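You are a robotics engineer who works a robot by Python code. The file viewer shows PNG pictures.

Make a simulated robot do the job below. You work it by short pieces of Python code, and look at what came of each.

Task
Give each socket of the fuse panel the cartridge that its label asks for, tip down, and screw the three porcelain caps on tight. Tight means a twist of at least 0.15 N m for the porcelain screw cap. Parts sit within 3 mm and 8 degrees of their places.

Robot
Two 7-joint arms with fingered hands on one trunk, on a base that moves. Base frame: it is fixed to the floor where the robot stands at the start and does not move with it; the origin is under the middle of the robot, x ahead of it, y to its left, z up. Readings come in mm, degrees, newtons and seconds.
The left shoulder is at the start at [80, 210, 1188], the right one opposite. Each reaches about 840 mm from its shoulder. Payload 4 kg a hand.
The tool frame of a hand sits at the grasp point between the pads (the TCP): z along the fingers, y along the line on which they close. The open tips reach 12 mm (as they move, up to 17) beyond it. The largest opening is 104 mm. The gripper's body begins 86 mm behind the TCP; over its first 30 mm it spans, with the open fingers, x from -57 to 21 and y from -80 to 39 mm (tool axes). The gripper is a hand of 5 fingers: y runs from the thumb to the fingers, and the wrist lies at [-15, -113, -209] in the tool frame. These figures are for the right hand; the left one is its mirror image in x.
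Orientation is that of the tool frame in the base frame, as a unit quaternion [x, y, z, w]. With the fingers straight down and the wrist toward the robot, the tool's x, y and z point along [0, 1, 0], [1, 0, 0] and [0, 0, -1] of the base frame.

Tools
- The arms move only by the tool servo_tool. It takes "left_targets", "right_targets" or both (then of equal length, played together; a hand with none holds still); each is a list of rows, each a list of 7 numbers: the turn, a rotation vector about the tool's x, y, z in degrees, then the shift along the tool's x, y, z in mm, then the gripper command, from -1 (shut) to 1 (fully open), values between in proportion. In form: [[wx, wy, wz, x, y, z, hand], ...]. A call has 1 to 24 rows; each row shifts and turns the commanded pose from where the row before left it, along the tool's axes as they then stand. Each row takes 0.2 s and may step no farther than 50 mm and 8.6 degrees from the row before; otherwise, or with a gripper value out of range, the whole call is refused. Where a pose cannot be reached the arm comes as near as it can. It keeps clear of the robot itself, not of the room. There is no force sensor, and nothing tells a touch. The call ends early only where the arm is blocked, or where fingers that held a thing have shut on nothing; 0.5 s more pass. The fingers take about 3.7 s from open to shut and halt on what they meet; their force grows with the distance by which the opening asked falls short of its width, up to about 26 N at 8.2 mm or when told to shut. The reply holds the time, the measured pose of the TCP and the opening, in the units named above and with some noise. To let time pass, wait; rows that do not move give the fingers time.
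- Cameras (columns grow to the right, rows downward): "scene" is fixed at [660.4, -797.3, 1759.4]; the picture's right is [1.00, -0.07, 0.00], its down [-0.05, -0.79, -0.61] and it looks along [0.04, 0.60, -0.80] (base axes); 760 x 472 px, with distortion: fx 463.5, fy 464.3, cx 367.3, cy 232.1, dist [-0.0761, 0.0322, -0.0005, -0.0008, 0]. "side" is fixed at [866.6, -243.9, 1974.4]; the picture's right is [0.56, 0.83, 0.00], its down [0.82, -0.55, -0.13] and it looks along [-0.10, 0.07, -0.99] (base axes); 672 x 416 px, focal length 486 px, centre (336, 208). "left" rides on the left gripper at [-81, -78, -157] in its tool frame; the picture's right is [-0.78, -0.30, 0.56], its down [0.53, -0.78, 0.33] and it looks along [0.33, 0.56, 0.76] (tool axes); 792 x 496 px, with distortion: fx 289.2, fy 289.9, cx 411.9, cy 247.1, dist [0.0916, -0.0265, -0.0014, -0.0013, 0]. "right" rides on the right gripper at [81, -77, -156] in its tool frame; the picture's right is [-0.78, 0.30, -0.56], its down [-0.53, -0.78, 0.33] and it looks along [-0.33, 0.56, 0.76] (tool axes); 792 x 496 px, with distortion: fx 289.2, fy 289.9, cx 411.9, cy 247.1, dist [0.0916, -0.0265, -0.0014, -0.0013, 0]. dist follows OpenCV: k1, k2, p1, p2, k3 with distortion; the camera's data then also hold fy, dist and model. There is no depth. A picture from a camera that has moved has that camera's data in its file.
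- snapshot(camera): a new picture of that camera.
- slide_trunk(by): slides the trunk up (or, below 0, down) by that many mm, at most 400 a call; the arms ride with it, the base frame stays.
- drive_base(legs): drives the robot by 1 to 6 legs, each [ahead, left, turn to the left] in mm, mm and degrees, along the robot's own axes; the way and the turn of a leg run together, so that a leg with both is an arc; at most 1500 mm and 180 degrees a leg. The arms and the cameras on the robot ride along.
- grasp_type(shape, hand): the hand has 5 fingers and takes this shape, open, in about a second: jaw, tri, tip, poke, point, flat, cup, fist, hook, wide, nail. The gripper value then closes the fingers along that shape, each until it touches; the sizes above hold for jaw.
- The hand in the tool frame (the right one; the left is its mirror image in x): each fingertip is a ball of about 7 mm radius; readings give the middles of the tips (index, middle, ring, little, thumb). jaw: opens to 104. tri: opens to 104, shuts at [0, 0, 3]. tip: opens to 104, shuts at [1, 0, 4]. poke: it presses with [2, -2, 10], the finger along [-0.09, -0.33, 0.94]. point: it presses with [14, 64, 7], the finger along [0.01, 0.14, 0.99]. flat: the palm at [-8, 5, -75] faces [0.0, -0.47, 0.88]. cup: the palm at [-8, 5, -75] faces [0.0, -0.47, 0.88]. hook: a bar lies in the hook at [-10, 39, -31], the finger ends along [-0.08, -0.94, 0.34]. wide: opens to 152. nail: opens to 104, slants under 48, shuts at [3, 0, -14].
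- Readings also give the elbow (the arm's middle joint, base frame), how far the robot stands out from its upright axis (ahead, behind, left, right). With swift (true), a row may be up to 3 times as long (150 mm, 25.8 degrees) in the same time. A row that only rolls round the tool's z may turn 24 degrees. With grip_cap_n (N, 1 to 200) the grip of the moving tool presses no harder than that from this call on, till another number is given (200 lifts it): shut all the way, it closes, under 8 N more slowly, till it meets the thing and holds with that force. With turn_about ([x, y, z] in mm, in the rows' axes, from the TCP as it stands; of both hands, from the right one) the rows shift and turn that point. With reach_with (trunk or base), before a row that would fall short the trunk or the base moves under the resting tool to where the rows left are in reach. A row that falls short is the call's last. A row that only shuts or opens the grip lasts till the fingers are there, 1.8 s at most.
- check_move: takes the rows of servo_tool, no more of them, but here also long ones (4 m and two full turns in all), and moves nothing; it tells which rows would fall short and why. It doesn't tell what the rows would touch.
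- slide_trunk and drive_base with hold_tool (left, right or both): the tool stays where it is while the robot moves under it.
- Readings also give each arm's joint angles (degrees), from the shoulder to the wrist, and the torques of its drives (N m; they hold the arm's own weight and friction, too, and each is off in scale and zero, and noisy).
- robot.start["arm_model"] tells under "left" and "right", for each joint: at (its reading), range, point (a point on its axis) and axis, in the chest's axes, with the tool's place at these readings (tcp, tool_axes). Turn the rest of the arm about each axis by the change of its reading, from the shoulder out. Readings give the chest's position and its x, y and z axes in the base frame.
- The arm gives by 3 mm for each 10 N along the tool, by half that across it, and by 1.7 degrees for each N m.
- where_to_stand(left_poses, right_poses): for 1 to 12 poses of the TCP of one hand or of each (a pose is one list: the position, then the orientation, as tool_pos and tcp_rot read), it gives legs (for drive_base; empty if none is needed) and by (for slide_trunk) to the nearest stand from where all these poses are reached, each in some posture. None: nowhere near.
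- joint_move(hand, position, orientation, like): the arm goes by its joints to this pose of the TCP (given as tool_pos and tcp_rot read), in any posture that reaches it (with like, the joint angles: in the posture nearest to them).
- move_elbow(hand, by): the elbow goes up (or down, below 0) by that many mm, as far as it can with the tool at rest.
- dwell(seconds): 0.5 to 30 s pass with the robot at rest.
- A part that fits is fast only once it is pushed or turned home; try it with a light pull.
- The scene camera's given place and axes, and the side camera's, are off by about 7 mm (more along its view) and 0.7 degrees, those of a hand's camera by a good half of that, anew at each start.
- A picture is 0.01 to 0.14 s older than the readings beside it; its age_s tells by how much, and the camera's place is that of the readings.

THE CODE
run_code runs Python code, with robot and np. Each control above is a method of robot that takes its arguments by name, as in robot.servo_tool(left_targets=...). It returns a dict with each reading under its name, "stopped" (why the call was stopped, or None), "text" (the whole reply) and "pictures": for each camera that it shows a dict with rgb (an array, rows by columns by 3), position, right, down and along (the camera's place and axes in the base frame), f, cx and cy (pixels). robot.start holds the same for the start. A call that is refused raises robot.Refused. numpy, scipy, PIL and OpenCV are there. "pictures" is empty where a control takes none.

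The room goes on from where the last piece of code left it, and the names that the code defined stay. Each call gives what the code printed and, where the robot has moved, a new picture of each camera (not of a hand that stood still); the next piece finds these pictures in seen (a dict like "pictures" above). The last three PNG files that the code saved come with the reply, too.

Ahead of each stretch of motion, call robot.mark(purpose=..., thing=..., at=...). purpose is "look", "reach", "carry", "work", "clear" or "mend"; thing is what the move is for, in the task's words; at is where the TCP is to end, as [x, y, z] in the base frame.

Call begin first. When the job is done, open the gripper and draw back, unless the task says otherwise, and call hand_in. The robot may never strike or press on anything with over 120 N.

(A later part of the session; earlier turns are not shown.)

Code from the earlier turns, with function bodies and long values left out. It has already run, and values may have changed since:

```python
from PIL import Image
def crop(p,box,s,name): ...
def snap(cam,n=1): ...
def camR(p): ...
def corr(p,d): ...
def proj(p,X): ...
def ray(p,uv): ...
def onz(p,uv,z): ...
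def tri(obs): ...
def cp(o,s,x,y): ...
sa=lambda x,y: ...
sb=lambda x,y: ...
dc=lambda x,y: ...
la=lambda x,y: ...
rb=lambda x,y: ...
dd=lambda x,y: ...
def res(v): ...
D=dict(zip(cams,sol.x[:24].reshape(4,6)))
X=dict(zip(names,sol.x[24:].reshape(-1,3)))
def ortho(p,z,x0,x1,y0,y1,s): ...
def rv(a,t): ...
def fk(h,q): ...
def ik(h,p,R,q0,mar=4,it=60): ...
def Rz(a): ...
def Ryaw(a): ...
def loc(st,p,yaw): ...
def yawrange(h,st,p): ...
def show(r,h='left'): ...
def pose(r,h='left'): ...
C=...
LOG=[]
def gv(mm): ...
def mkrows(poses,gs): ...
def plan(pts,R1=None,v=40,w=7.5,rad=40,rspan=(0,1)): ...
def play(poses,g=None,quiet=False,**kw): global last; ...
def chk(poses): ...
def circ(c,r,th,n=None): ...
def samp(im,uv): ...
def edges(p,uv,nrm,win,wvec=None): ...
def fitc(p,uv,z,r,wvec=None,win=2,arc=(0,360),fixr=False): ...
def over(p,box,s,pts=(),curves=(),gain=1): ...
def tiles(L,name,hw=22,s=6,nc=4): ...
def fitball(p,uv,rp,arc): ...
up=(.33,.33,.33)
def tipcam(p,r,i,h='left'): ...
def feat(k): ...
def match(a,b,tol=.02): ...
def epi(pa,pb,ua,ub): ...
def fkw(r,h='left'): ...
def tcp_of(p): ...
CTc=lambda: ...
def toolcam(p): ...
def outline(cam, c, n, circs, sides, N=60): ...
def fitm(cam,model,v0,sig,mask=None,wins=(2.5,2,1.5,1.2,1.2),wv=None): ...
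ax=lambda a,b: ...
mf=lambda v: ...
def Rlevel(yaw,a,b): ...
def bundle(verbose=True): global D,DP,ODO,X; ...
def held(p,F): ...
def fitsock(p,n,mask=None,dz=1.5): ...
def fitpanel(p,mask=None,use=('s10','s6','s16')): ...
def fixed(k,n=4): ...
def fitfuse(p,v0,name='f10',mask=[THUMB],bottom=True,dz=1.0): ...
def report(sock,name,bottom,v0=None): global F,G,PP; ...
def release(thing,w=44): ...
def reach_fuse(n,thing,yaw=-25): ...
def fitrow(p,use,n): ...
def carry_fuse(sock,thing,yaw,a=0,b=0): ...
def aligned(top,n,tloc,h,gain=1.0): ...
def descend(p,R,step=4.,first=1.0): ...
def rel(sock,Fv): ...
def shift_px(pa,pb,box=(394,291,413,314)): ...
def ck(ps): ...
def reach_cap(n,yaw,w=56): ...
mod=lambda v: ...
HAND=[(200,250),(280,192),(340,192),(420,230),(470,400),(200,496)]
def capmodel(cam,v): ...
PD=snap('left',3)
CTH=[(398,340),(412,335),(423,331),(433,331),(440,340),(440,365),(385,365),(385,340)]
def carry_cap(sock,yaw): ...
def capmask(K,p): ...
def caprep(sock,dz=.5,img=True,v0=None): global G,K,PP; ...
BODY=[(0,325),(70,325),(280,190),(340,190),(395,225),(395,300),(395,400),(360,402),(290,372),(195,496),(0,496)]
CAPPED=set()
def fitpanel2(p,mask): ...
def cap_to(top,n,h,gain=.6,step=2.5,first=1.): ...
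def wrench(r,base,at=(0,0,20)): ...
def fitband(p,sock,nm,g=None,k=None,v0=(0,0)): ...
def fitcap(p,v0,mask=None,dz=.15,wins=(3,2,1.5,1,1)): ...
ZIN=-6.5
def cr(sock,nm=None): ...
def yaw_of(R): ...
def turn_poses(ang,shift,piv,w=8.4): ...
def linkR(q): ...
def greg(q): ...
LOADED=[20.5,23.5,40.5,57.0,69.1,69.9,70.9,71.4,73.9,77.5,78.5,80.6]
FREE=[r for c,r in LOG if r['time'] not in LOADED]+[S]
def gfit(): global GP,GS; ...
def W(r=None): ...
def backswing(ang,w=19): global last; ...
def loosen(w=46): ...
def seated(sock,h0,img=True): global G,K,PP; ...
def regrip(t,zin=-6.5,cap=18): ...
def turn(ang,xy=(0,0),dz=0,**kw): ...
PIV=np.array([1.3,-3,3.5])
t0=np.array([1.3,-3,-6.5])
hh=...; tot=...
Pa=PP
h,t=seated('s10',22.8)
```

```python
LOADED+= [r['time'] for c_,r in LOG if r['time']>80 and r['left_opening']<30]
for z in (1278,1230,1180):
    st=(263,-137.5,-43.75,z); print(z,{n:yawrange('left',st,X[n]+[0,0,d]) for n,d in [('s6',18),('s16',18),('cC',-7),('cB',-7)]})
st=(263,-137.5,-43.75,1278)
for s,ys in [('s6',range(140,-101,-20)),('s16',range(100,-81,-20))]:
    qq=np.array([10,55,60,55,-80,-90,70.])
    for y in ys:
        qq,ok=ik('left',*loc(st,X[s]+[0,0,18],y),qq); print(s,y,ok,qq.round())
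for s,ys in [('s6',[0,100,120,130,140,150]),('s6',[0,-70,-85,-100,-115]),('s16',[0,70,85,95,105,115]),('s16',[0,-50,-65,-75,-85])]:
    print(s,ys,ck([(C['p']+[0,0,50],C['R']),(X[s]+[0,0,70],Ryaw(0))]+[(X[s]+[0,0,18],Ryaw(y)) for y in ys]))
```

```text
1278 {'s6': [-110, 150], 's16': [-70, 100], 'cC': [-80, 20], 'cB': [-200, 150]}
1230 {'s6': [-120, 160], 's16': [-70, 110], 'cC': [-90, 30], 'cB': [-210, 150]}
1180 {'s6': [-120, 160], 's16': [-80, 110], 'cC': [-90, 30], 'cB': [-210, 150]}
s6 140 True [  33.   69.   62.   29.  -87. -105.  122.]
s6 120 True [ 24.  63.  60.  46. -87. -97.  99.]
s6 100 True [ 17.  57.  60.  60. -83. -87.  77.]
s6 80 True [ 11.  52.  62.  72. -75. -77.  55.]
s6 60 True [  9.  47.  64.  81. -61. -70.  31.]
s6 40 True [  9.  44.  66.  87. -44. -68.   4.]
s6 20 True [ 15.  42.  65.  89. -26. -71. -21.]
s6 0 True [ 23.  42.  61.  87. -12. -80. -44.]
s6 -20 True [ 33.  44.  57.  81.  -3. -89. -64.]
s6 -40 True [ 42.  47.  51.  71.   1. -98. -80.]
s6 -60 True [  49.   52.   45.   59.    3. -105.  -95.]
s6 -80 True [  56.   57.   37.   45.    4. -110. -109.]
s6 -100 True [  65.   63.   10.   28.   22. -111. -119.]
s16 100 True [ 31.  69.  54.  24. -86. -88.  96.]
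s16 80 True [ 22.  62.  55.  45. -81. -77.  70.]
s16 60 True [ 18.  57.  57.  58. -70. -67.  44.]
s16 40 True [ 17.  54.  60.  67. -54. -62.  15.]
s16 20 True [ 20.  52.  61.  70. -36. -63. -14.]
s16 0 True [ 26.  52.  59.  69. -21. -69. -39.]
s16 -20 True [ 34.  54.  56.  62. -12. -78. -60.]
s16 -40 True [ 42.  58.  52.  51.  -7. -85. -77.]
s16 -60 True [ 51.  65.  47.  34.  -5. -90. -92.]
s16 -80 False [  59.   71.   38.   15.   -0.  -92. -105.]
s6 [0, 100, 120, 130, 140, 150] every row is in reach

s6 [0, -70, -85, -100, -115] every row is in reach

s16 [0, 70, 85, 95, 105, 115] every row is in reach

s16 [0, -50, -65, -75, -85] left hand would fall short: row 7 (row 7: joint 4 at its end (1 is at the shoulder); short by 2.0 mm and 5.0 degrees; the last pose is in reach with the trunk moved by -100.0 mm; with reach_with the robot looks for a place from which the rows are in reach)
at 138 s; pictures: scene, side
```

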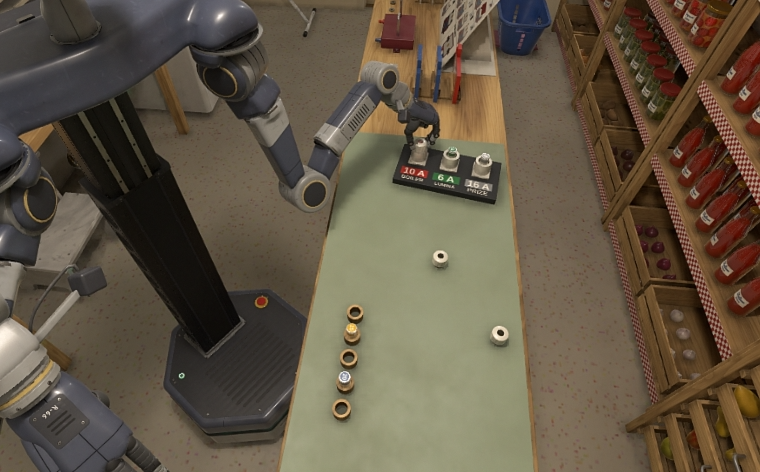

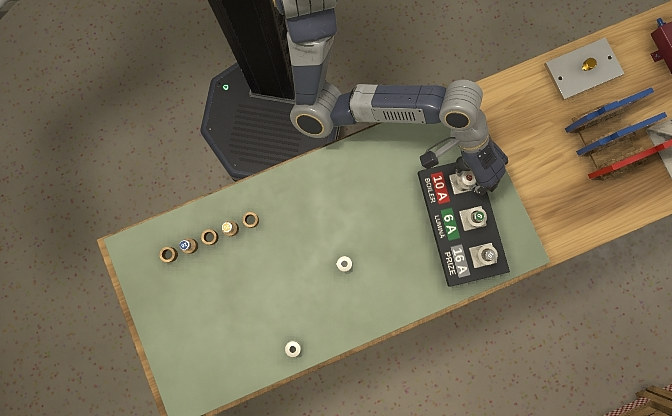

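```python
CAPPED.add('s10')
def fitcap(p,v0,mask=None,dz=2,wins=(3,2,1.5,1,1),sr=.03):
    cam=toolcam(p); best=None
    for d in ([0,0,0],[2,0,0],[-2,0,0],[0,2,0],[0,-2,0],[2,2,0],[-2,-2,0]) if dz>1 else ([0,0,0],):
        F=fitm(cam,lambda v:capmodel(cam,v),[*(np.array(v0[:3])+d),*v0[3:5],16.61,7.42],[5,5,dz,6,6,sr if dz>.5 else .2,.2],mask,wins=wins)
        sc=len(F['e'])-100*F['mad']
        if best is None or sc>best[0]: best=(sc,F)
    F=best[1]; print('cap',F['v'],F['sd'],round(F['mad'],2),len(F['e'])); return F
r=release('porcelain screw cap',46); assert r['left_opening']>41
CAIM=np.array([1.0,-2.3,-6.3])
r=reach_cap('cB',55,w=58)
PC=snap('left',3); K=fitcap(PC,[1,-2.3,-1,0,0]); c,n=held(PC,K); G=fitpanel2(PC,[HAND,BODY]); print(c-G['v']-X['cB'],np.degrees(n[:2]))
Image.fromarray(np.hstack([over(PC,(365,255,465,365),6,[],K['cv'],1.2),over(PC,(365,255,465,365),6,[],[],1.2)])).save('a.png')
```

```text
t 139.4 stopped None pos [864.5, 102.9, 935.2] open 47.0 eul [-0.5  -0.12  9.82]
  q [24.0, 25.0, 57.8, 102.9, -2.1, -84.1, -32.0] tau [0.59, 6.62, -2.51, 4.91, 0.39, 0.63, 0.06] elbow [569.0, -94.2, 1001.1] chest [262.2, -135.8, 1277.6]
  tips [[-7.6, 29.8, 4.3], [8.8, 29.3, 4.2], [25.9, -6.4, -57.3], [36.9, -7.7, -63.0], [-0.9, -31.1, 4.0]]
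  err [ 0.47  1.4  -1.32] [-0.47 -0.2  -0.18]
every row is in reach
left fingertips at the last pose, as now bent (base frame): [[892.0, -201.0, 885.0], [878.0, -191.0, 885.0], [844.0, -212.0, 946.0], [833.0, -206.0, 952.0], [851.0, -247.0, 886.0]]
t 142.8 stopped None pos [867.4, -221.3, 888.4] open 57.8 eul [-0.07  0.22 55.09]
  q [-22.8, 35.9, 44.6, 74.5, -60.4, -91.4, 74.2] tau [0.72, 8.45, -2.53, 4.68, -0.54, 0.12, 0.01] elbow [518.5, -194.5, 1029.1] chest [263.4, -137.2, 1279.1]
  tips [[-8.3, 36.2, 4.2], [7.9, 35.9, 3.5], [24.6, -6.8, -55.3], [37.4, -9.1, -62.3], [0.7, -37.2, 3.2]]
  err [-0.77  0.41 -2.26] [-0.22  0.07  0.09]
cap [ 0.83 -3.16 -2.33 -0.33  0.11 16.61  7.41] [0.28 0.24 0.52 0.42 0.45 0.03 0.07] 0.11 156
panel [-2.45  0.23  0.54] [0.13 0.57 0.18] 0.1 207
[ 0.57 -1.19  1.29] [ 0.31 -0.45]
at 143 s; pictures: scene, left, side, a.png
```

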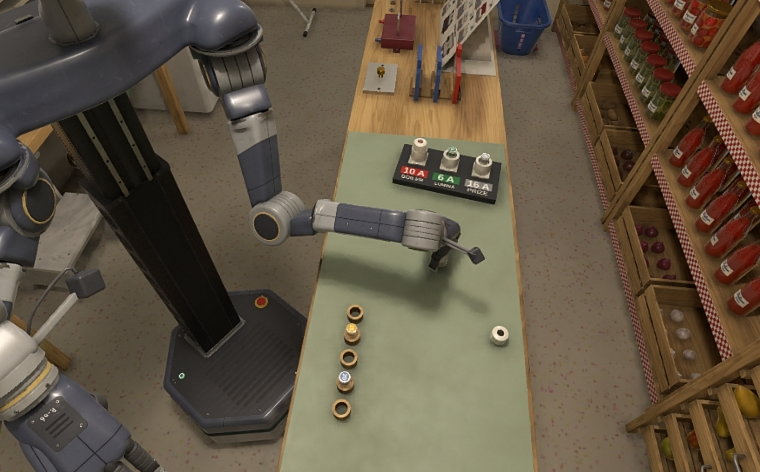

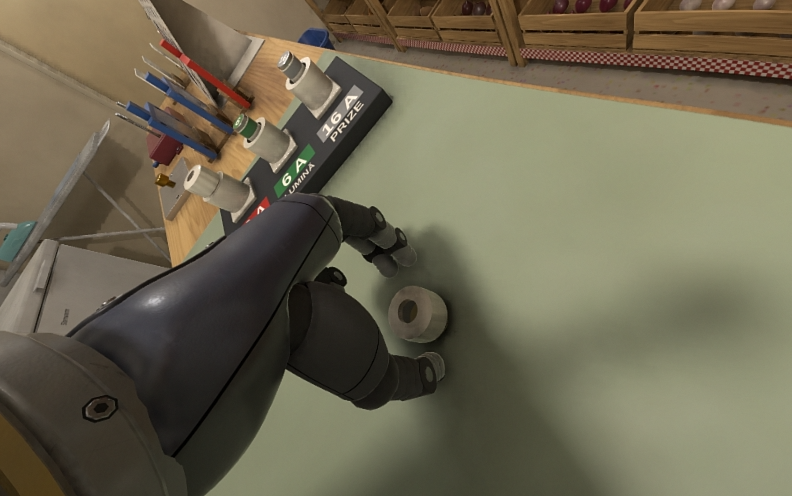

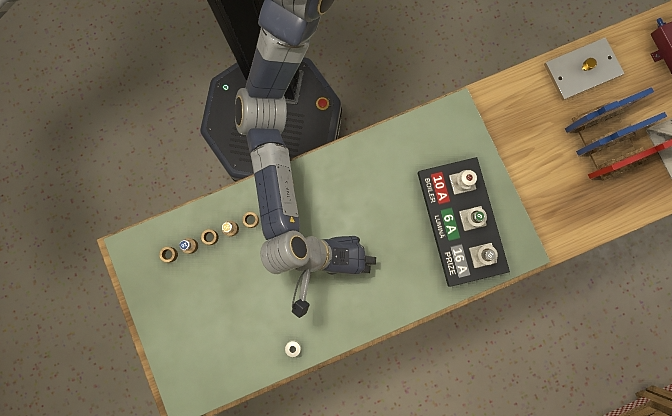

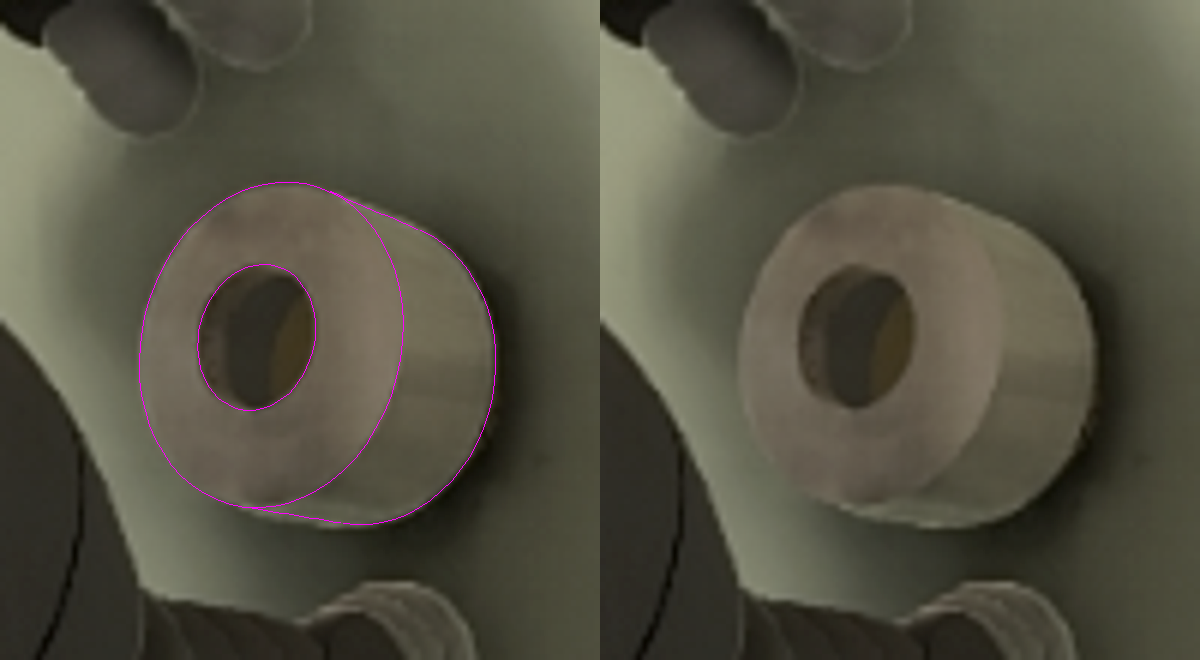

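```python
def grip_cap(t,n):
    global K,PD,ZIN,G
    tgt=C['p']+C['R']@(t-CAIM)
    robot.mark(purpose='reach',thing='porcelain screw cap',at=tgt.tolist())
    r=play([((C['p']+2*tgt)/3,C['R']),(tgt,C['R']),(tgt,C['R'])],[gv(52),gv(46),-1],grip_cap_n=18)
    PD=snap('left',3); K=fitcap(PD,[1,-3,-6.3,0,0],[CTH]); c,nn=held(PD,K); print(c-X[n],np.degrees(nn[:2]))
    assert 17<r['left_opening']<32 and np.abs(K['v'][3:5]).max()<4
    return c
c=grip_cap(K['v'][:3]+[.4,.4,.8],'cB'); G=fitpanel2(PD,[HAND,BODY]); e=c-G['v']-X['cB']; print(e); ZIN=K['v'][2]+e[2]-.4; print('ZIN',ZIN)
def carry_cap(sock,yaw,h=54,off=(-1.3,-.8,0)):
    R=Rlevel(yaw,*(K['v'][3:5]*.7)); tgt=X[sock]+[0,0,h]-R@K['v'][:3]+off; p0=C['p'].copy()
    ps=plan([p0+[0,0,100],tgt+[0,0,35],tgt+[0,0,7]],R,v=42,w=8.4,rad=40,rspan=(.06,.96))+[(tgt+[0,0,d],R) for d in (3.5,1.2,0)]
    for p,_ in ps:
        for s in ('s10','s6','s16'):
            if np.linalg.norm((p-X[s])[:2])<50: assert p[2]>X[s][2]+(45 if s==sock else 62),(p,s)
    assert chk(ps).startswith('every row')
    robot.mark(purpose='carry',thing='porcelain screw cap',at=(tgt-[0,0,23]).tolist()); return play(ps)
r=carry_cap('s6',115); FREE.append(LOG[-1][1]); gfit(); W()
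top,n=cr('s6','f6'); fitcap(PP,K['v'],[CTH],dz=1)
```

```text
t 144.6 stopped None pos [867.3, -220.4, 883.5] open 31.1 eul [-0.07  0.22 55.09]
  q [-22.8, 35.5, 44.7, 73.9, -60.2, -90.8, 74.8] tau [1.24, 8.34, -3.36, 4.75, -0.66, 0.1, 0.06] elbow [516.6, -193.0, 1026.1] chest [263.4, -137.1, 1279.1]
  tips [[-8.3, 23.7, 1.8], [8.9, 21.9, 2.4], [24.5, -7.1, -63.2], [35.7, -7.9, -69.0], [0.1, -18.4, 2.3]]
  err [-0.42  1.55 -2.39] [-0.22  0.07  0.09]
cap [ 1.13  0.01 -7.12 -1.62 13.39 16.61  7.49] [0.48 0.37 0.69 1.03 0.75 0.03 0.14] 0.18 60
[-0.29  1.71 -1.05] [8.9  9.71]
Traceback (most recent call last):
  File "code79", line 10, in <module>
    c=grip_cap(K['v'][:3]+[.4,.4,.8],'cB'); G=fitpanel2(PD,[HAND,BODY]); e=c-G['v']-X['cB']; print(e); ZIN=K['v'][2]+e[2]-.4; print('ZIN',ZIN)
  File "code79", line 8, in grip_cap
    assert 17<r['left_opening']<32 and np.abs(K['v'][3:5]).max()<4
           ^^^^^^^^^^^^^^^^^^^^^^^^^^^^^^^^^^^^^^^^^^^^^^^^^^^^^^^
AssertionError
at 145 s; pictures: scene, left, side
```

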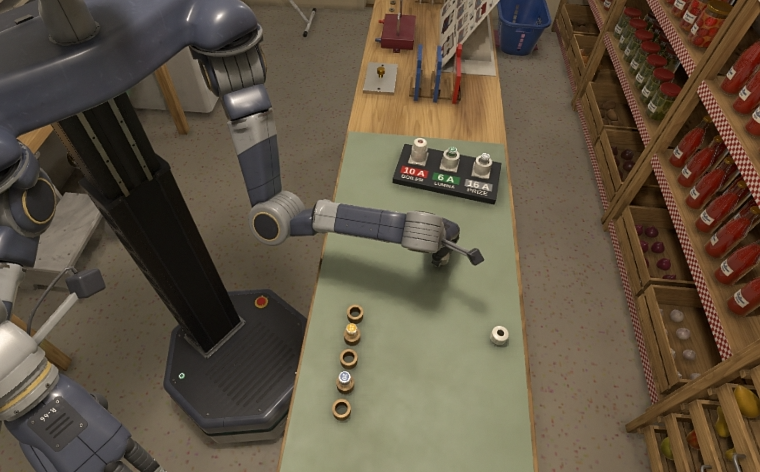

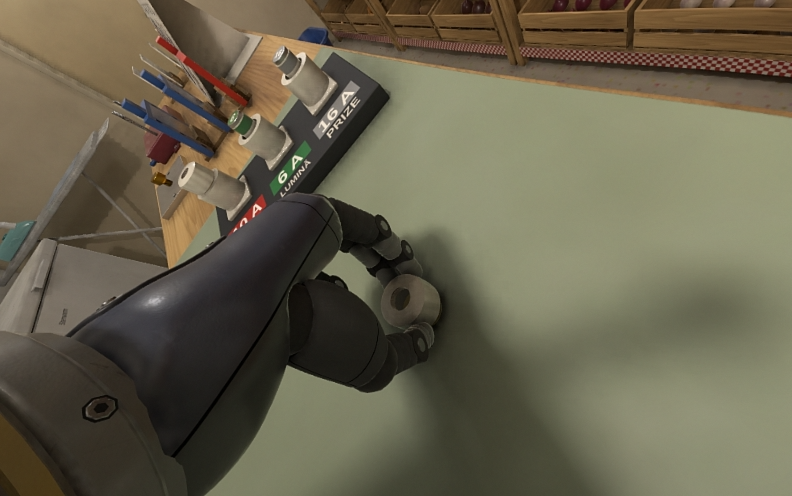

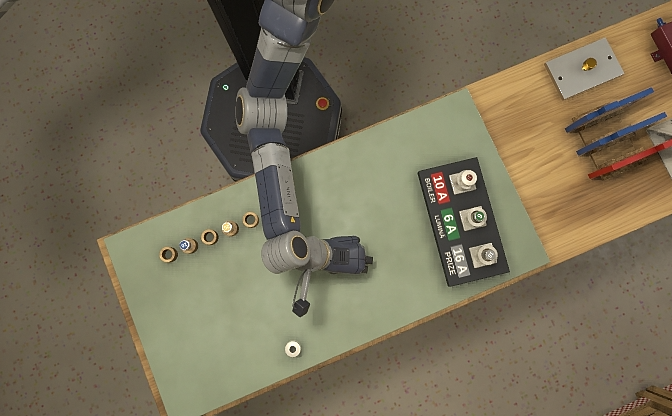

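```python
CTH0=np.array([(398,340),(412,335),(423,331),(433,331),(440,340),(440,365),(385,365),(385,340)],float)
def setthumb():
    global CTH
    tt=np.array(last['left_fingertips'][4]); CTH=(CTH0+proj(CTc(),tt)[0]-proj(CTc(),[-.4,-26.1,2.6])[0]).tolist(); return tt
tt=setthumb(); PD=snap('left',3); K=fitcap(PD,[1,tt[1]+22.5,-6.3,0,0],[CTH]); c,nn=held(PD,K); G=fitpanel2(PD,[HAND,BODY]); e=c-G['v']-X['cB']; print(e,np.degrees(nn[:2])); W()
Image.fromarray(np.hstack([over(PD,(365,245,465,365),6,[],K['cv'],1.2),over(PD,(365,245,465,365),6,[],[],1.2)])).save('a.png')
```

```text
cap [-0.    3.8  -8.1   0.98 -1.82 16.61  7.44] [0.3  0.29 0.54 0.48 0.6  0.03 0.08] 0.12 121
panel [-1.62 -0.31 -1.  ] [0.13 0.54 0.17] 0.1 253
[4.43 4.49 0.91] [-1.84 -1.2 ]
force by the hand [0.18 0.15 0.04] twist 0.01 sd [0.64 0.44 0.98 0.06]
at 145 s; pictures: a.png
```

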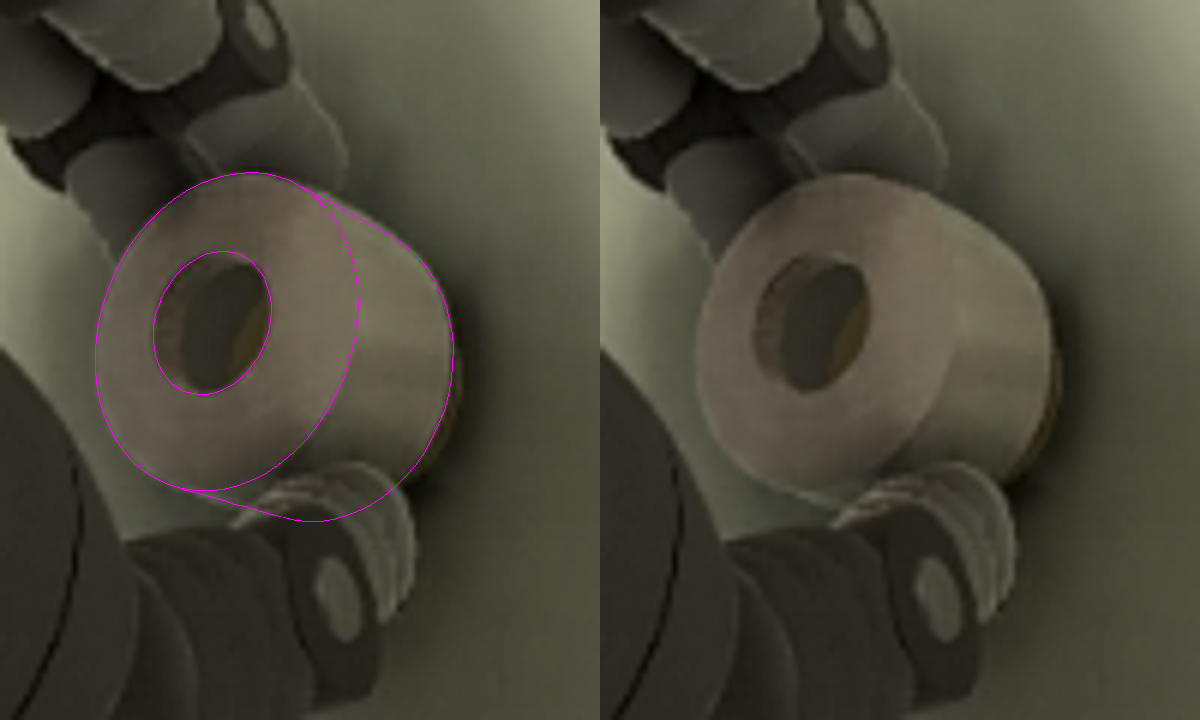

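```python
ZIN=-7.8
def carry_cap(sock,yaw,h=54.5,off=(-1.3,-.8,0)):
    R=Rlevel(yaw,*(K['v'][3:5]*.9)); tgt=X[sock]+[0,0,h]-R@K['v'][:3]+off; p0=C['p'].copy()
    ps=plan([p0+[0,0,100],tgt+[0,0,35],tgt+[0,0,7]],R,v=42,w=8.4,rad=40,rspan=(.06,.96))+[(tgt+[0,0,d],R) for d in (3.5,1.2,0)]
    for p,_ in ps:
        for s in ('s10','s6','s16'):
            if np.linalg.norm((p-X[s])[:2])<50: assert p[2]>X[s][2]+(45 if s==sock else 62),(p,s)
    assert chk(ps).startswith('every row')
    robot.mark(purpose='carry',thing='porcelain screw cap',at=(tgt-[0,0,23]).tolist()); return play(ps)
r=carry_cap('s6',115); FREE.append(LOG[-1][1]); gfit(); W(); tt=setthumb()
PP=snap('left',3); K=fitcap(PP,[K['v'][0],tt[1]+22.3,ZIN,*K['v'][3:5]],[CTH])
top,n=cr('s6','f6')
```

```text
every row is in reach
left fingertips at the last pose, as now bent (base frame): [[940.0, 95.0, 961.0], [925.0, 87.0, 962.0], [923.0, 52.0, 1026.0], [913.0, 46.0, 1032.0], [950.0, 53.0, 961.0]]
t 148.2 stopped None pos [942.1, 70.3, 963.2] open 30.3 eul [ -0.6   -1.63 115.08]
  q [23.8, 59.3, 47.8, 51.8, -79.1, -101.2, 92.3] tau [1.2, 12.22, -3.77, 3.73, -0.75, -0.28, 0.06] elbow [695.5, -138.1, 1111.7] chest [264.0, -136.9, 1278.5]
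  tips [[-7.8, 23.4, 4.3], [9.4, 22.0, 2.4], [24.9, -4.2, -64.7], [36.6, -5.7, -70.9], [0.1, -20.5, 2.4]]
  err [-0.35  0.95 -3.06] [-0.13  0.25  0.07]
40 rms [0.29 0.4  0.3  0.3  0.06 0.08 0.05] [1.   0.97 1.02 1.01 0.98 1.01 1.  ]
force by the hand [-0.29  0.37 -0.04] twist 0.02 sd [0.48 0.55 0.87 0.06]
cap [ 0.18  3.75 -7.5  -0.63 -1.66 16.61  7.36] [0.31 0.29 0.56 0.45 0.53 0.03 0.08] 0.17 137
cap [ 0.01  3.59 -7.8  -0.56 -1.62 16.57  7.34] [0.1  0.09 0.1  0.45 0.55 0.07 0.07] 0.17 138
panel [-1.97 -0.52 -0.97] [0.07 0.05 0.24] 0.19 164
  top [ 0.7  -0.7  52.39] tilt [0.85 0.6 ] sleeve end [ 1.17 -0.37 21.09]
body at [ 0.47  0.35 11.24] [0.25 0.15 0.1 ] 0.11
at 148 s; pictures: scene, left, side, a.png
```

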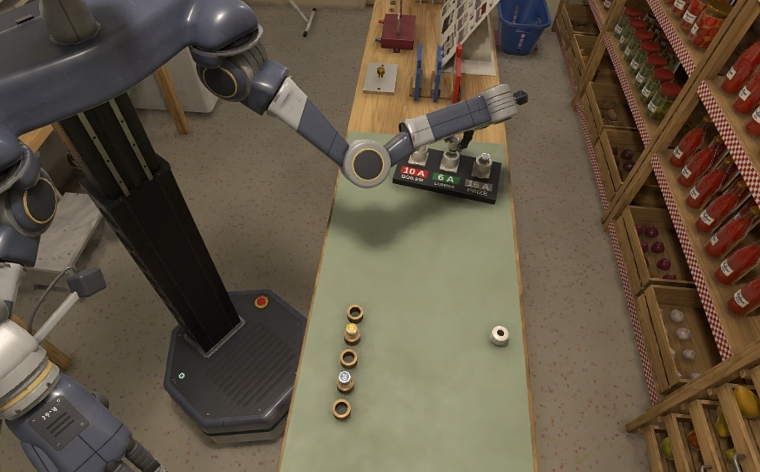

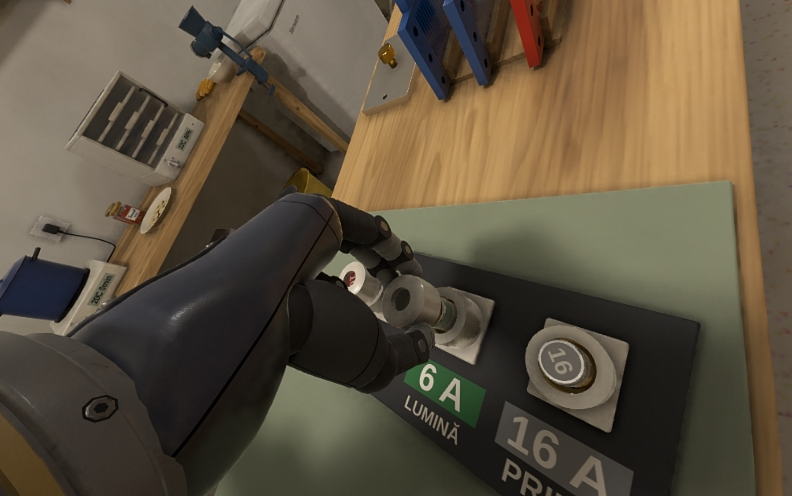

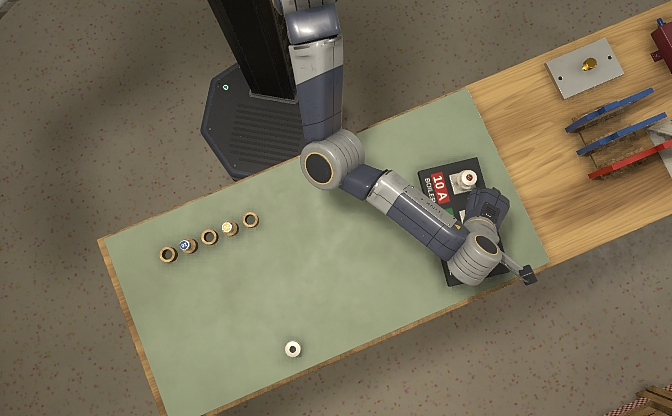

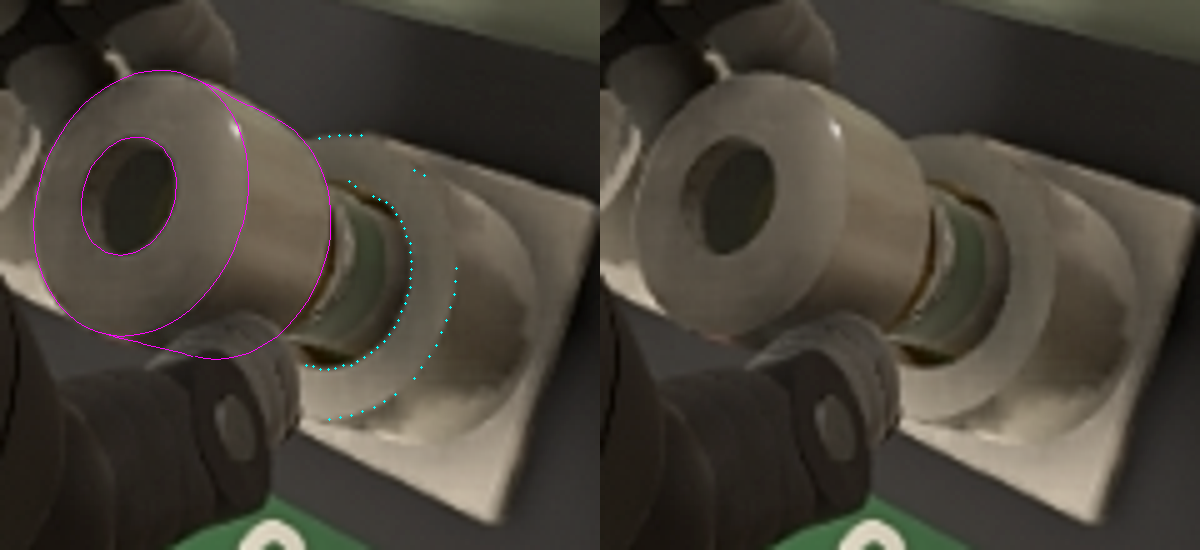

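```python
ZIN=-7.65
q=corr(PP,D['left']); c0=X['s16']+G['v']+[0,0,18]; f=fitc(q,proj(q,c0)[0],c0[2],8.8,up,win=2); print('grey head',f['c']-c0,f['r'],f['mad']); H16=(f['c']-c0)[:2]
head=np.array([.45,.25,0])
r=cap_to(top-head-[.1,0,0],n,50.3,gain=.7,step=1.2,first=1)
top,n=cr('s6','f6'); W()
```

```text
grey head [0.54 0.41 0.  ] 8.96444425962026 0.04832371237780375
t 148.9 stopped None pos [942.0, 71.2, 962.1] open 30.3 eul [  0.24  -1.58 114.82]
  q [24.2, 59.5, 47.9, 51.3, -79.0, -101.5, 92.0] tau [0.78, 12.65, -4.09, 3.46, -0.83, -0.44, 0.05] elbow [697.9, -138.1, 1112.3] chest [264.0, -136.8, 1278.5]
  tips [[-7.8, 23.4, 4.3], [9.4, 22.0, 2.4], [24.9, -4.2, -64.7], [36.6, -5.7, -70.9], [0.1, -20.5, 2.4]]
  err [-0.1   1.03 -2.08] [-0.1   0.4  -0.16]
cap [ 0.17  3.65 -7.65 -0.81 -1.67 16.6   7.41] [0.1  0.09 0.1  0.46 0.56 0.07 0.07] 0.15 136
panel [-1.02 -1.23 -0.1 ] [0.06 0.05 0.23] 0.11 166
  top [-0.19 -0.26 51.28] tilt [0.59 0.22] sleeve end [ 0.14 -0.14 19.98]
body at [ 0.56  0.2  11.27] [0.25 0.14 0.09] 0.1
force by the hand [-0.71 -0.31  1.28] twist 0.02 sd [0.48 0.55 0.87 0.06]
at 149 s; pictures: scene, side, a.png
```

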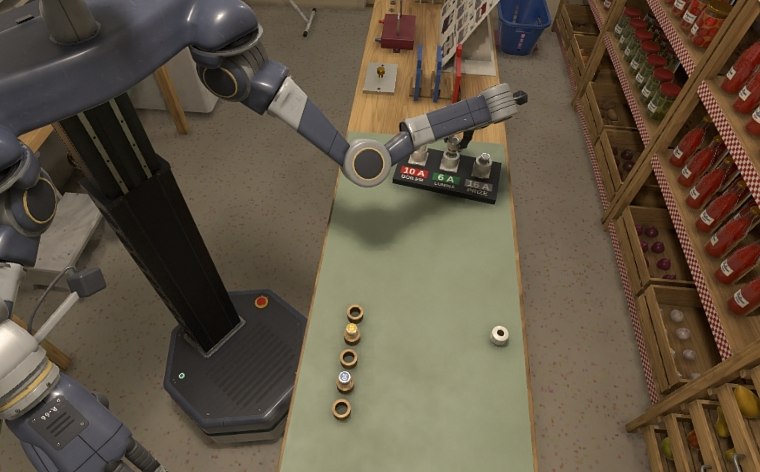

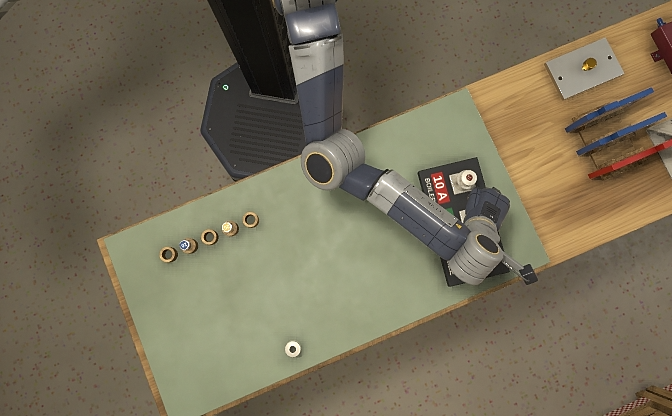

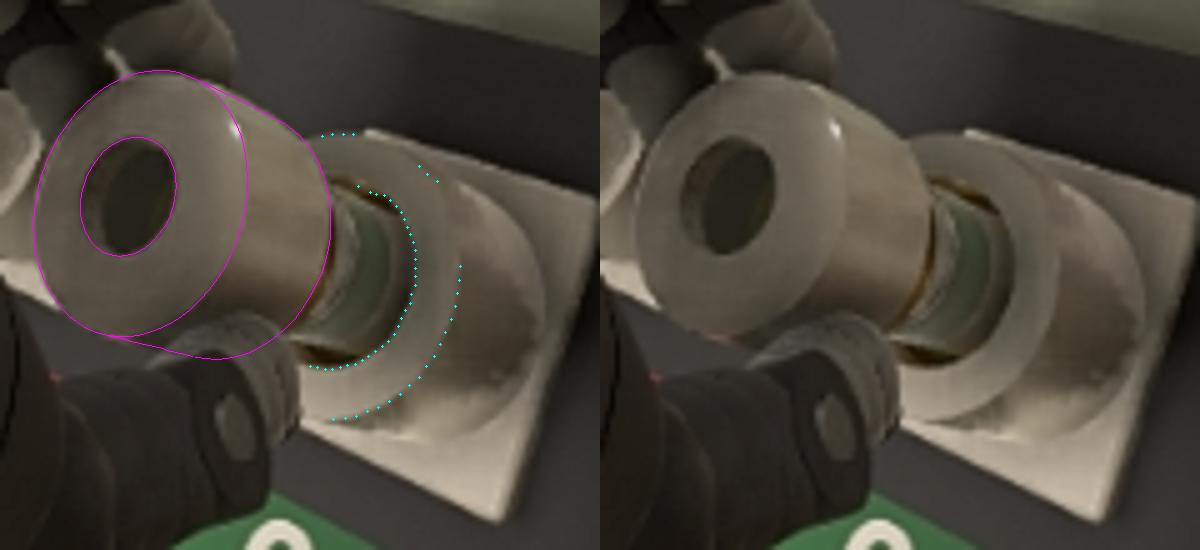

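```python
head=np.array([.5,.22])
r=play(descend(C['p']+[.3,.3,-1.6],C['R'],step=1,first=.8),quiet=True)
top,n=cr('s6','f6'); e=(top+31.3*n)[:2]-head; print('off',e)
if np.linalg.norm(e)<.5:
    r=play(descend(C['p']+[*(-e*.6),-4.3],C['R'],step=1.3,first=.8),quiet=True); f=W()
    top,n=cr('s6','f6')
```

```text
cap [ 0.17  3.65 -7.65 -0.75 -1.43 16.63  7.41] [0.1  0.09 0.1  0.44 0.55 0.07 0.07] 0.16 142
panel [-2.07 -1.81 -1.88] [0.07 0.05 0.24] 0.19 150
  top [ 1.06 -0.37 49.54] tilt [0.36 0.42] sleeve end [ 1.25 -0.13 18.24]
body at [ 0.53  0.32 11.22] [0.32 0.17 0.1 ] 0.11
off [ 0.75 -0.35]
at 150 s; pictures: scene, side, a.png
```

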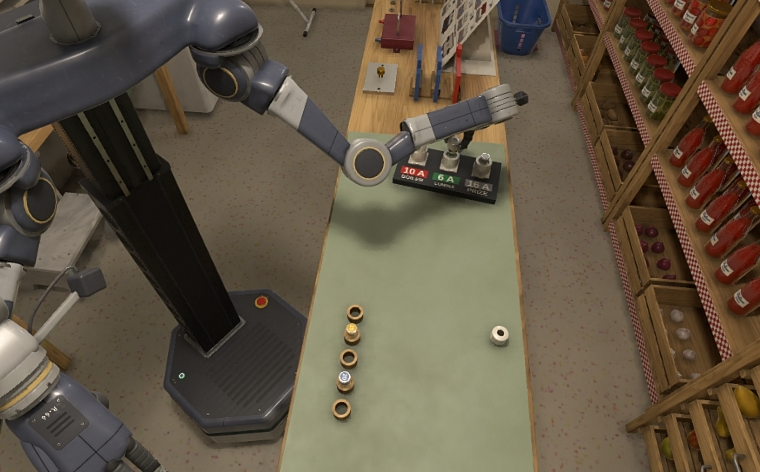

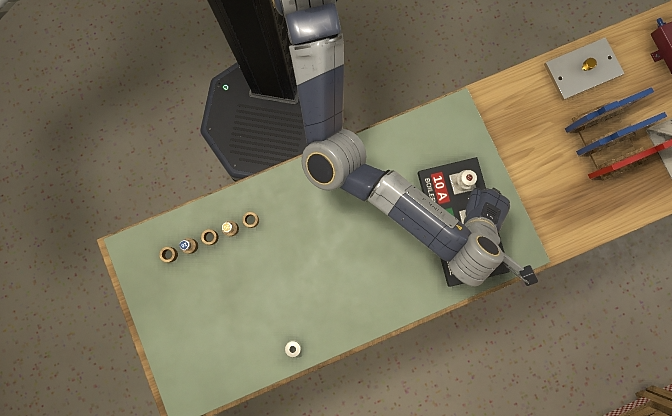

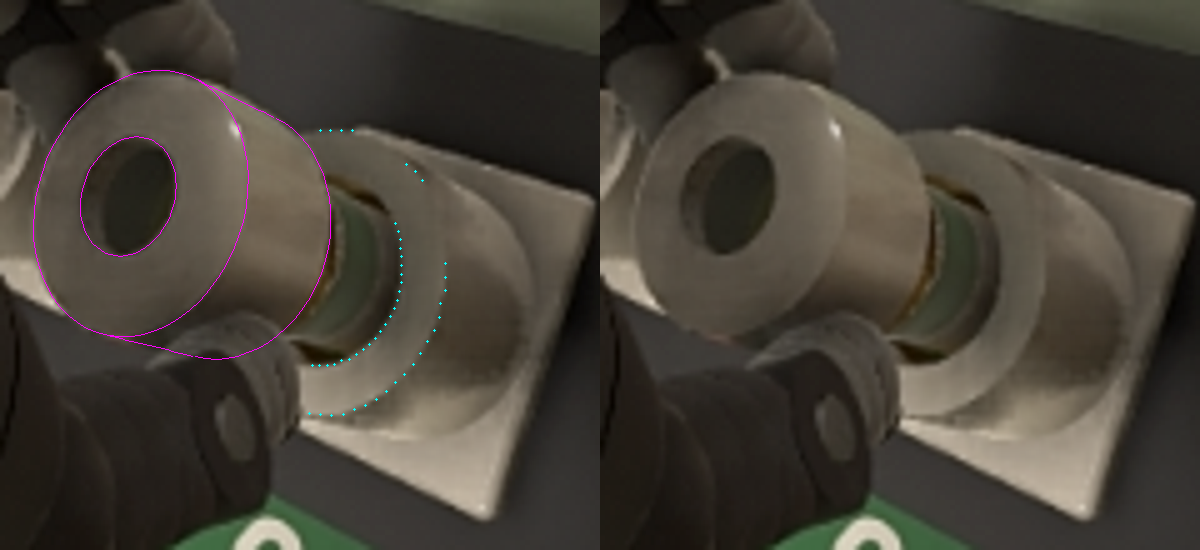

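```python
r=play([(C['p']+[-.6,.45,0],C['R'])]*2,quiet=True)
top,n=cr('s6','f6'); e=(top+31.3*n)[:2]-head; print('off',e)
if np.linalg.norm(e)<.5:
    r=play(descend(C['p']+[*(-e*.6),-4.3],C['R'],step=1.3,first=.8),quiet=True); f=W()
    top,n=cr('s6','f6')
```

```text
cap [ 0.17  3.65 -7.65 -0.6  -1.61 16.63  7.4 ] [0.09 0.09 0.1  0.44 0.55 0.07 0.07] 0.15 144
panel [-0.73 -1.4  -0.24] [0.06 0.05 0.23] 0.19 164
  top [ 0.22  1.16 48.97] tilt [0.34 0.27] sleeve end [ 0.4   1.31 17.67]
body at [ 0.43  0.45 11.2 ] [0.42 0.2  0.11] 0.13
off [-0.1   1.09]
at 150 s; pictures: scene, side, a.png
```

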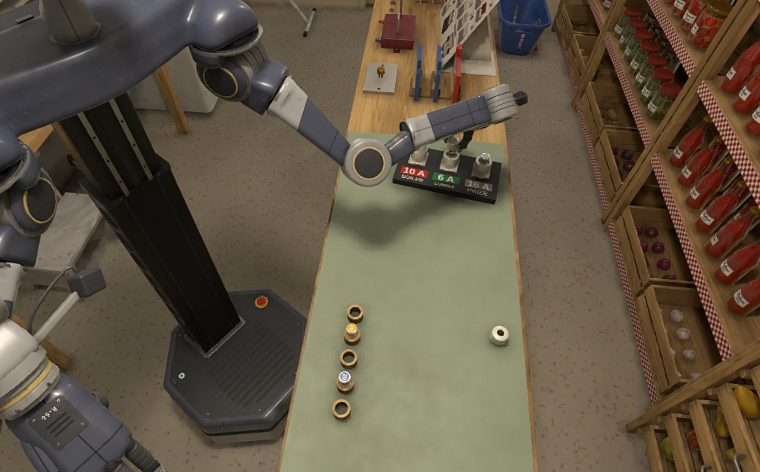

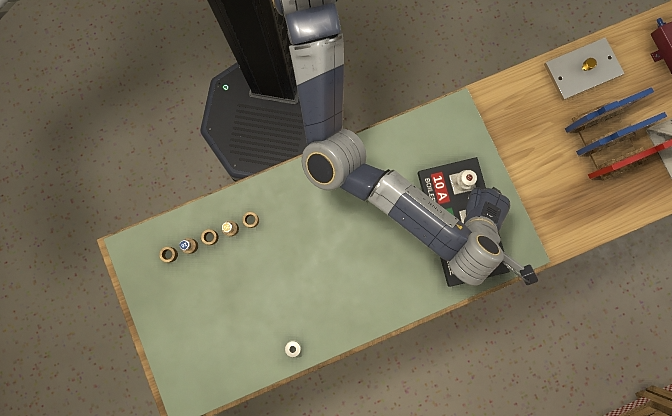

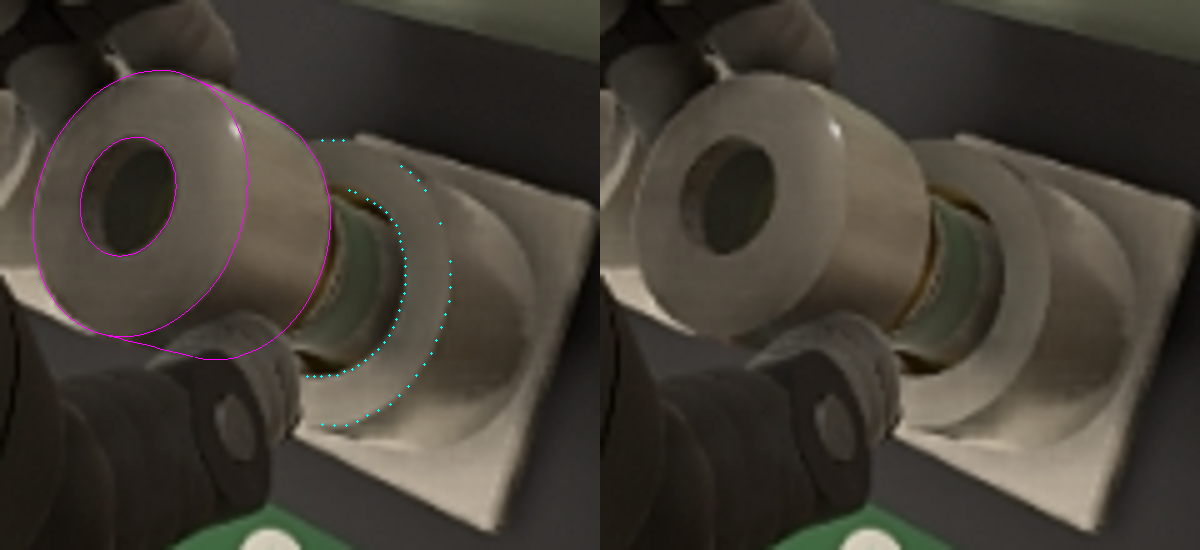

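```python
r=play([(C['p']+[0,-.7,.1],C['R'])]*2,quiet=True)
top,n=cr('s6','f6'); e=(top+31.3*n)[:2]-head; print('off',e)
if np.linalg.norm(e)<.55:
    r=play(descend(C['p']+[*(-e*.4),-4.3],C['R'],step=1.3,first=1),quiet=True); f=W()
    top,n=cr('s6','f6')
```

```text
cap [ 0.21  3.62 -7.65 -0.61 -1.91 16.66  7.42] [0.09 0.09 0.1  0.43 0.54 0.07 0.07] 0.2 148
panel [-0.8  -1.39 -0.2 ] [0.07 0.05 0.22] 0.11 160
  top [ 0.23  0.84 48.86] tilt [0.46 0.02] sleeve end [ 0.48  0.85 17.56]
body at [ 0.5   0.33 11.16] [0.42 0.2  0.1 ] 0.11
off [-0.02  0.63]
at 151 s; pictures: scene, side, a.png
```

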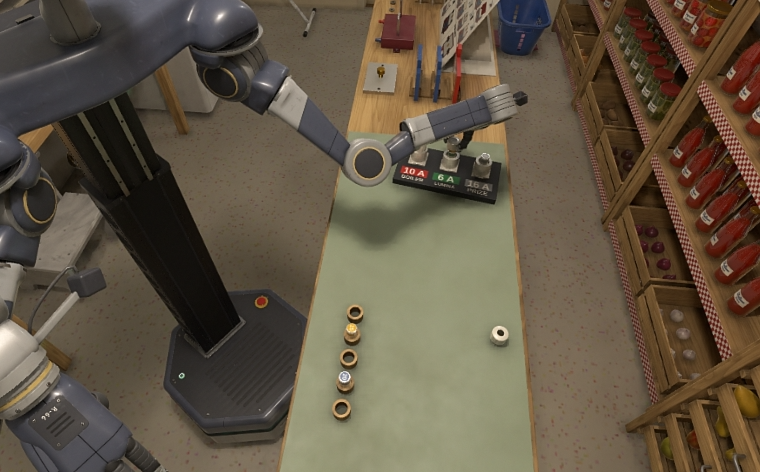

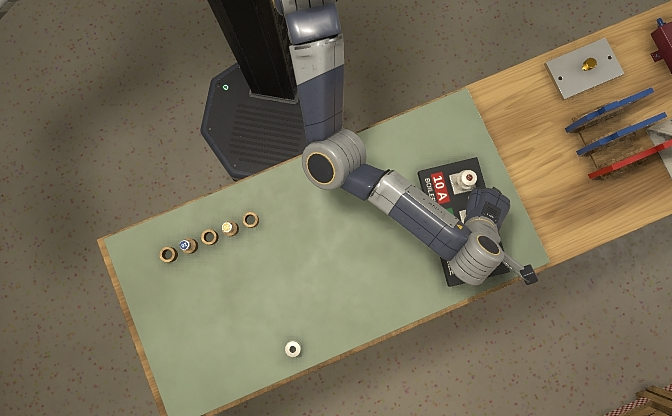

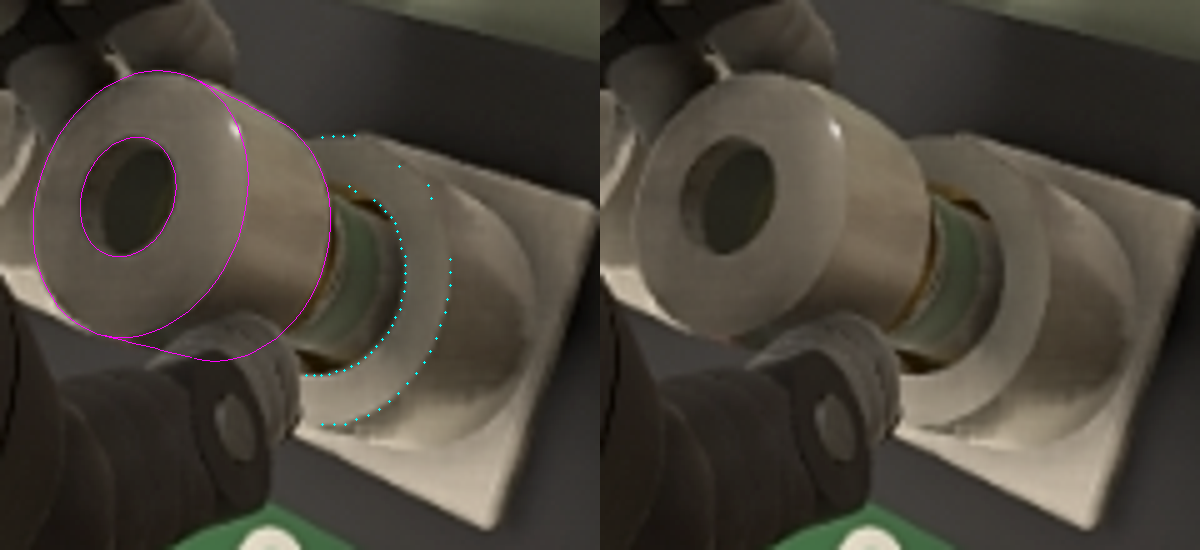

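```python
r=play(descend(C['p']+[0,-.25,-3.6],C['R'],step=1.2,first=.4),quiet=True); f=W()
top,n=cr('s6','f6')
```

```text
force by the hand [ 0.14 -0.03 -0.66] twist 0.02 sd [0.48 0.55 0.87 0.06]
cap [ 0.26  3.62 -7.65 -0.94 -1.68 16.61  7.41] [0.1  0.09 0.1  0.45 0.56 0.07 0.07] 0.18 140
panel [-1.38 -0.82 -0.75] [0.06 0.05 0.23] 0.2 153
  top [-0.45 -0.15 45.32] tilt [0.68 0.27] sleeve end [-0.08 -0.01 14.03]
body at [ 0.41  0.23 11.21] [0.28 0.15 0.1 ] 0.1
at 152 s; pictures: scene, left, side, a.png
```

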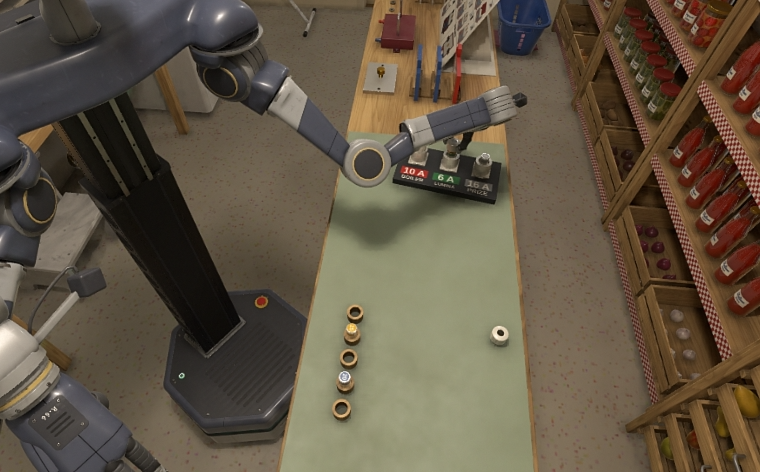

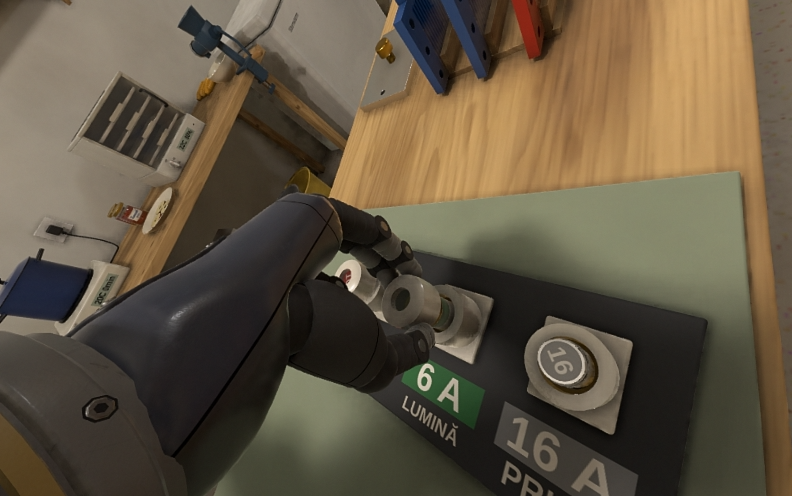

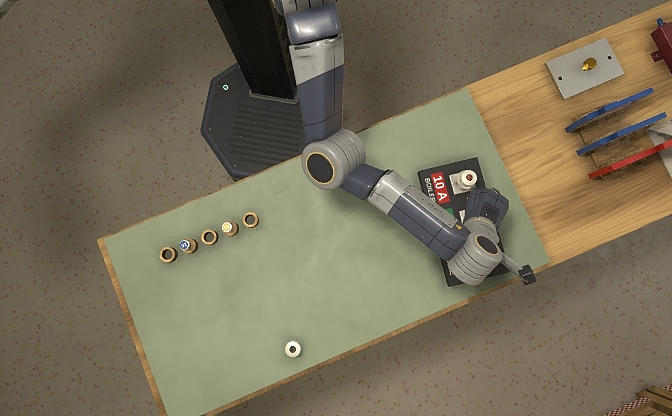

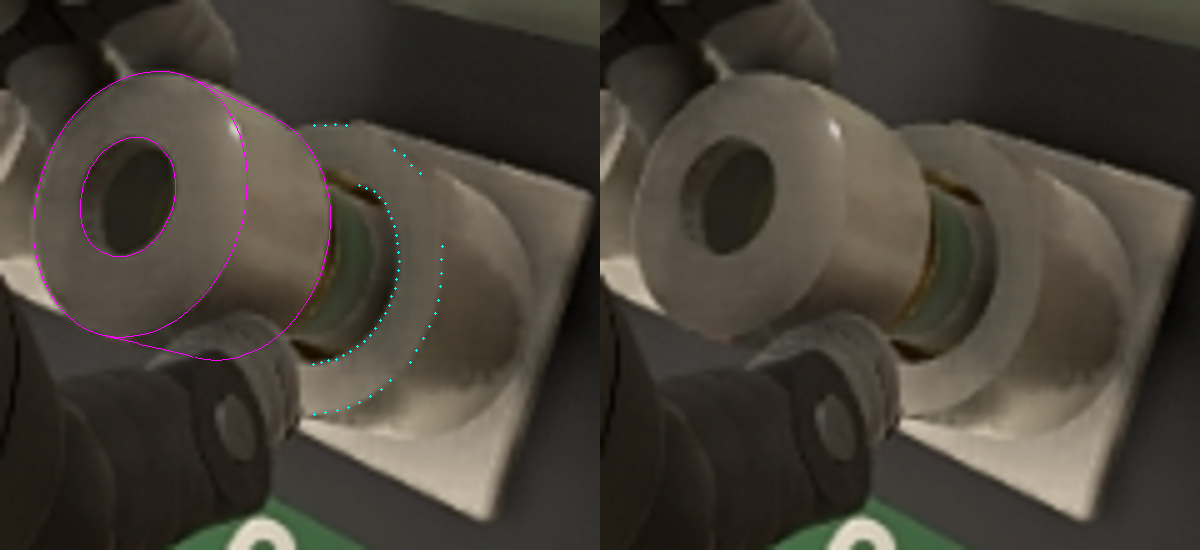

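```python
p0=C['p'].copy()
r=play([(p0+[.1,-.1,-d],C['R']) for d in (2,5.5,9,12,14.2,15.6)],quiet=True); f=W()
top,n=cr('s6'); h,t=seated('s6',31.7)
```

```text
force by the hand [-0.71  0.06 -2.76] twist -0.04 sd [0.48 0.55 0.87 0.06]
cap [ 0.3   3.21 -7.65 -0.8  -1.31 16.64  7.43] [0.1  0.09 0.1  0.44 0.55 0.07 0.07] 0.17 140
panel [-0.33 -2.38  0.02] [0.06 0.05 0.22] 0.11 127
  top [-0.22  0.2  31.74] tilt [0.49 0.66] sleeve end [0.05 0.56 0.44]
panel [-0.33 -2.38  0.01] [0.06 0.05 0.22] 0.15 126
seated [ 0.03  0.08 32.06  0.14  0.12 16.62] 0.11 137 top in tool [ 0.13  3.01 -7.97]
at 153 s; pictures: scene, left, side, a.png
```

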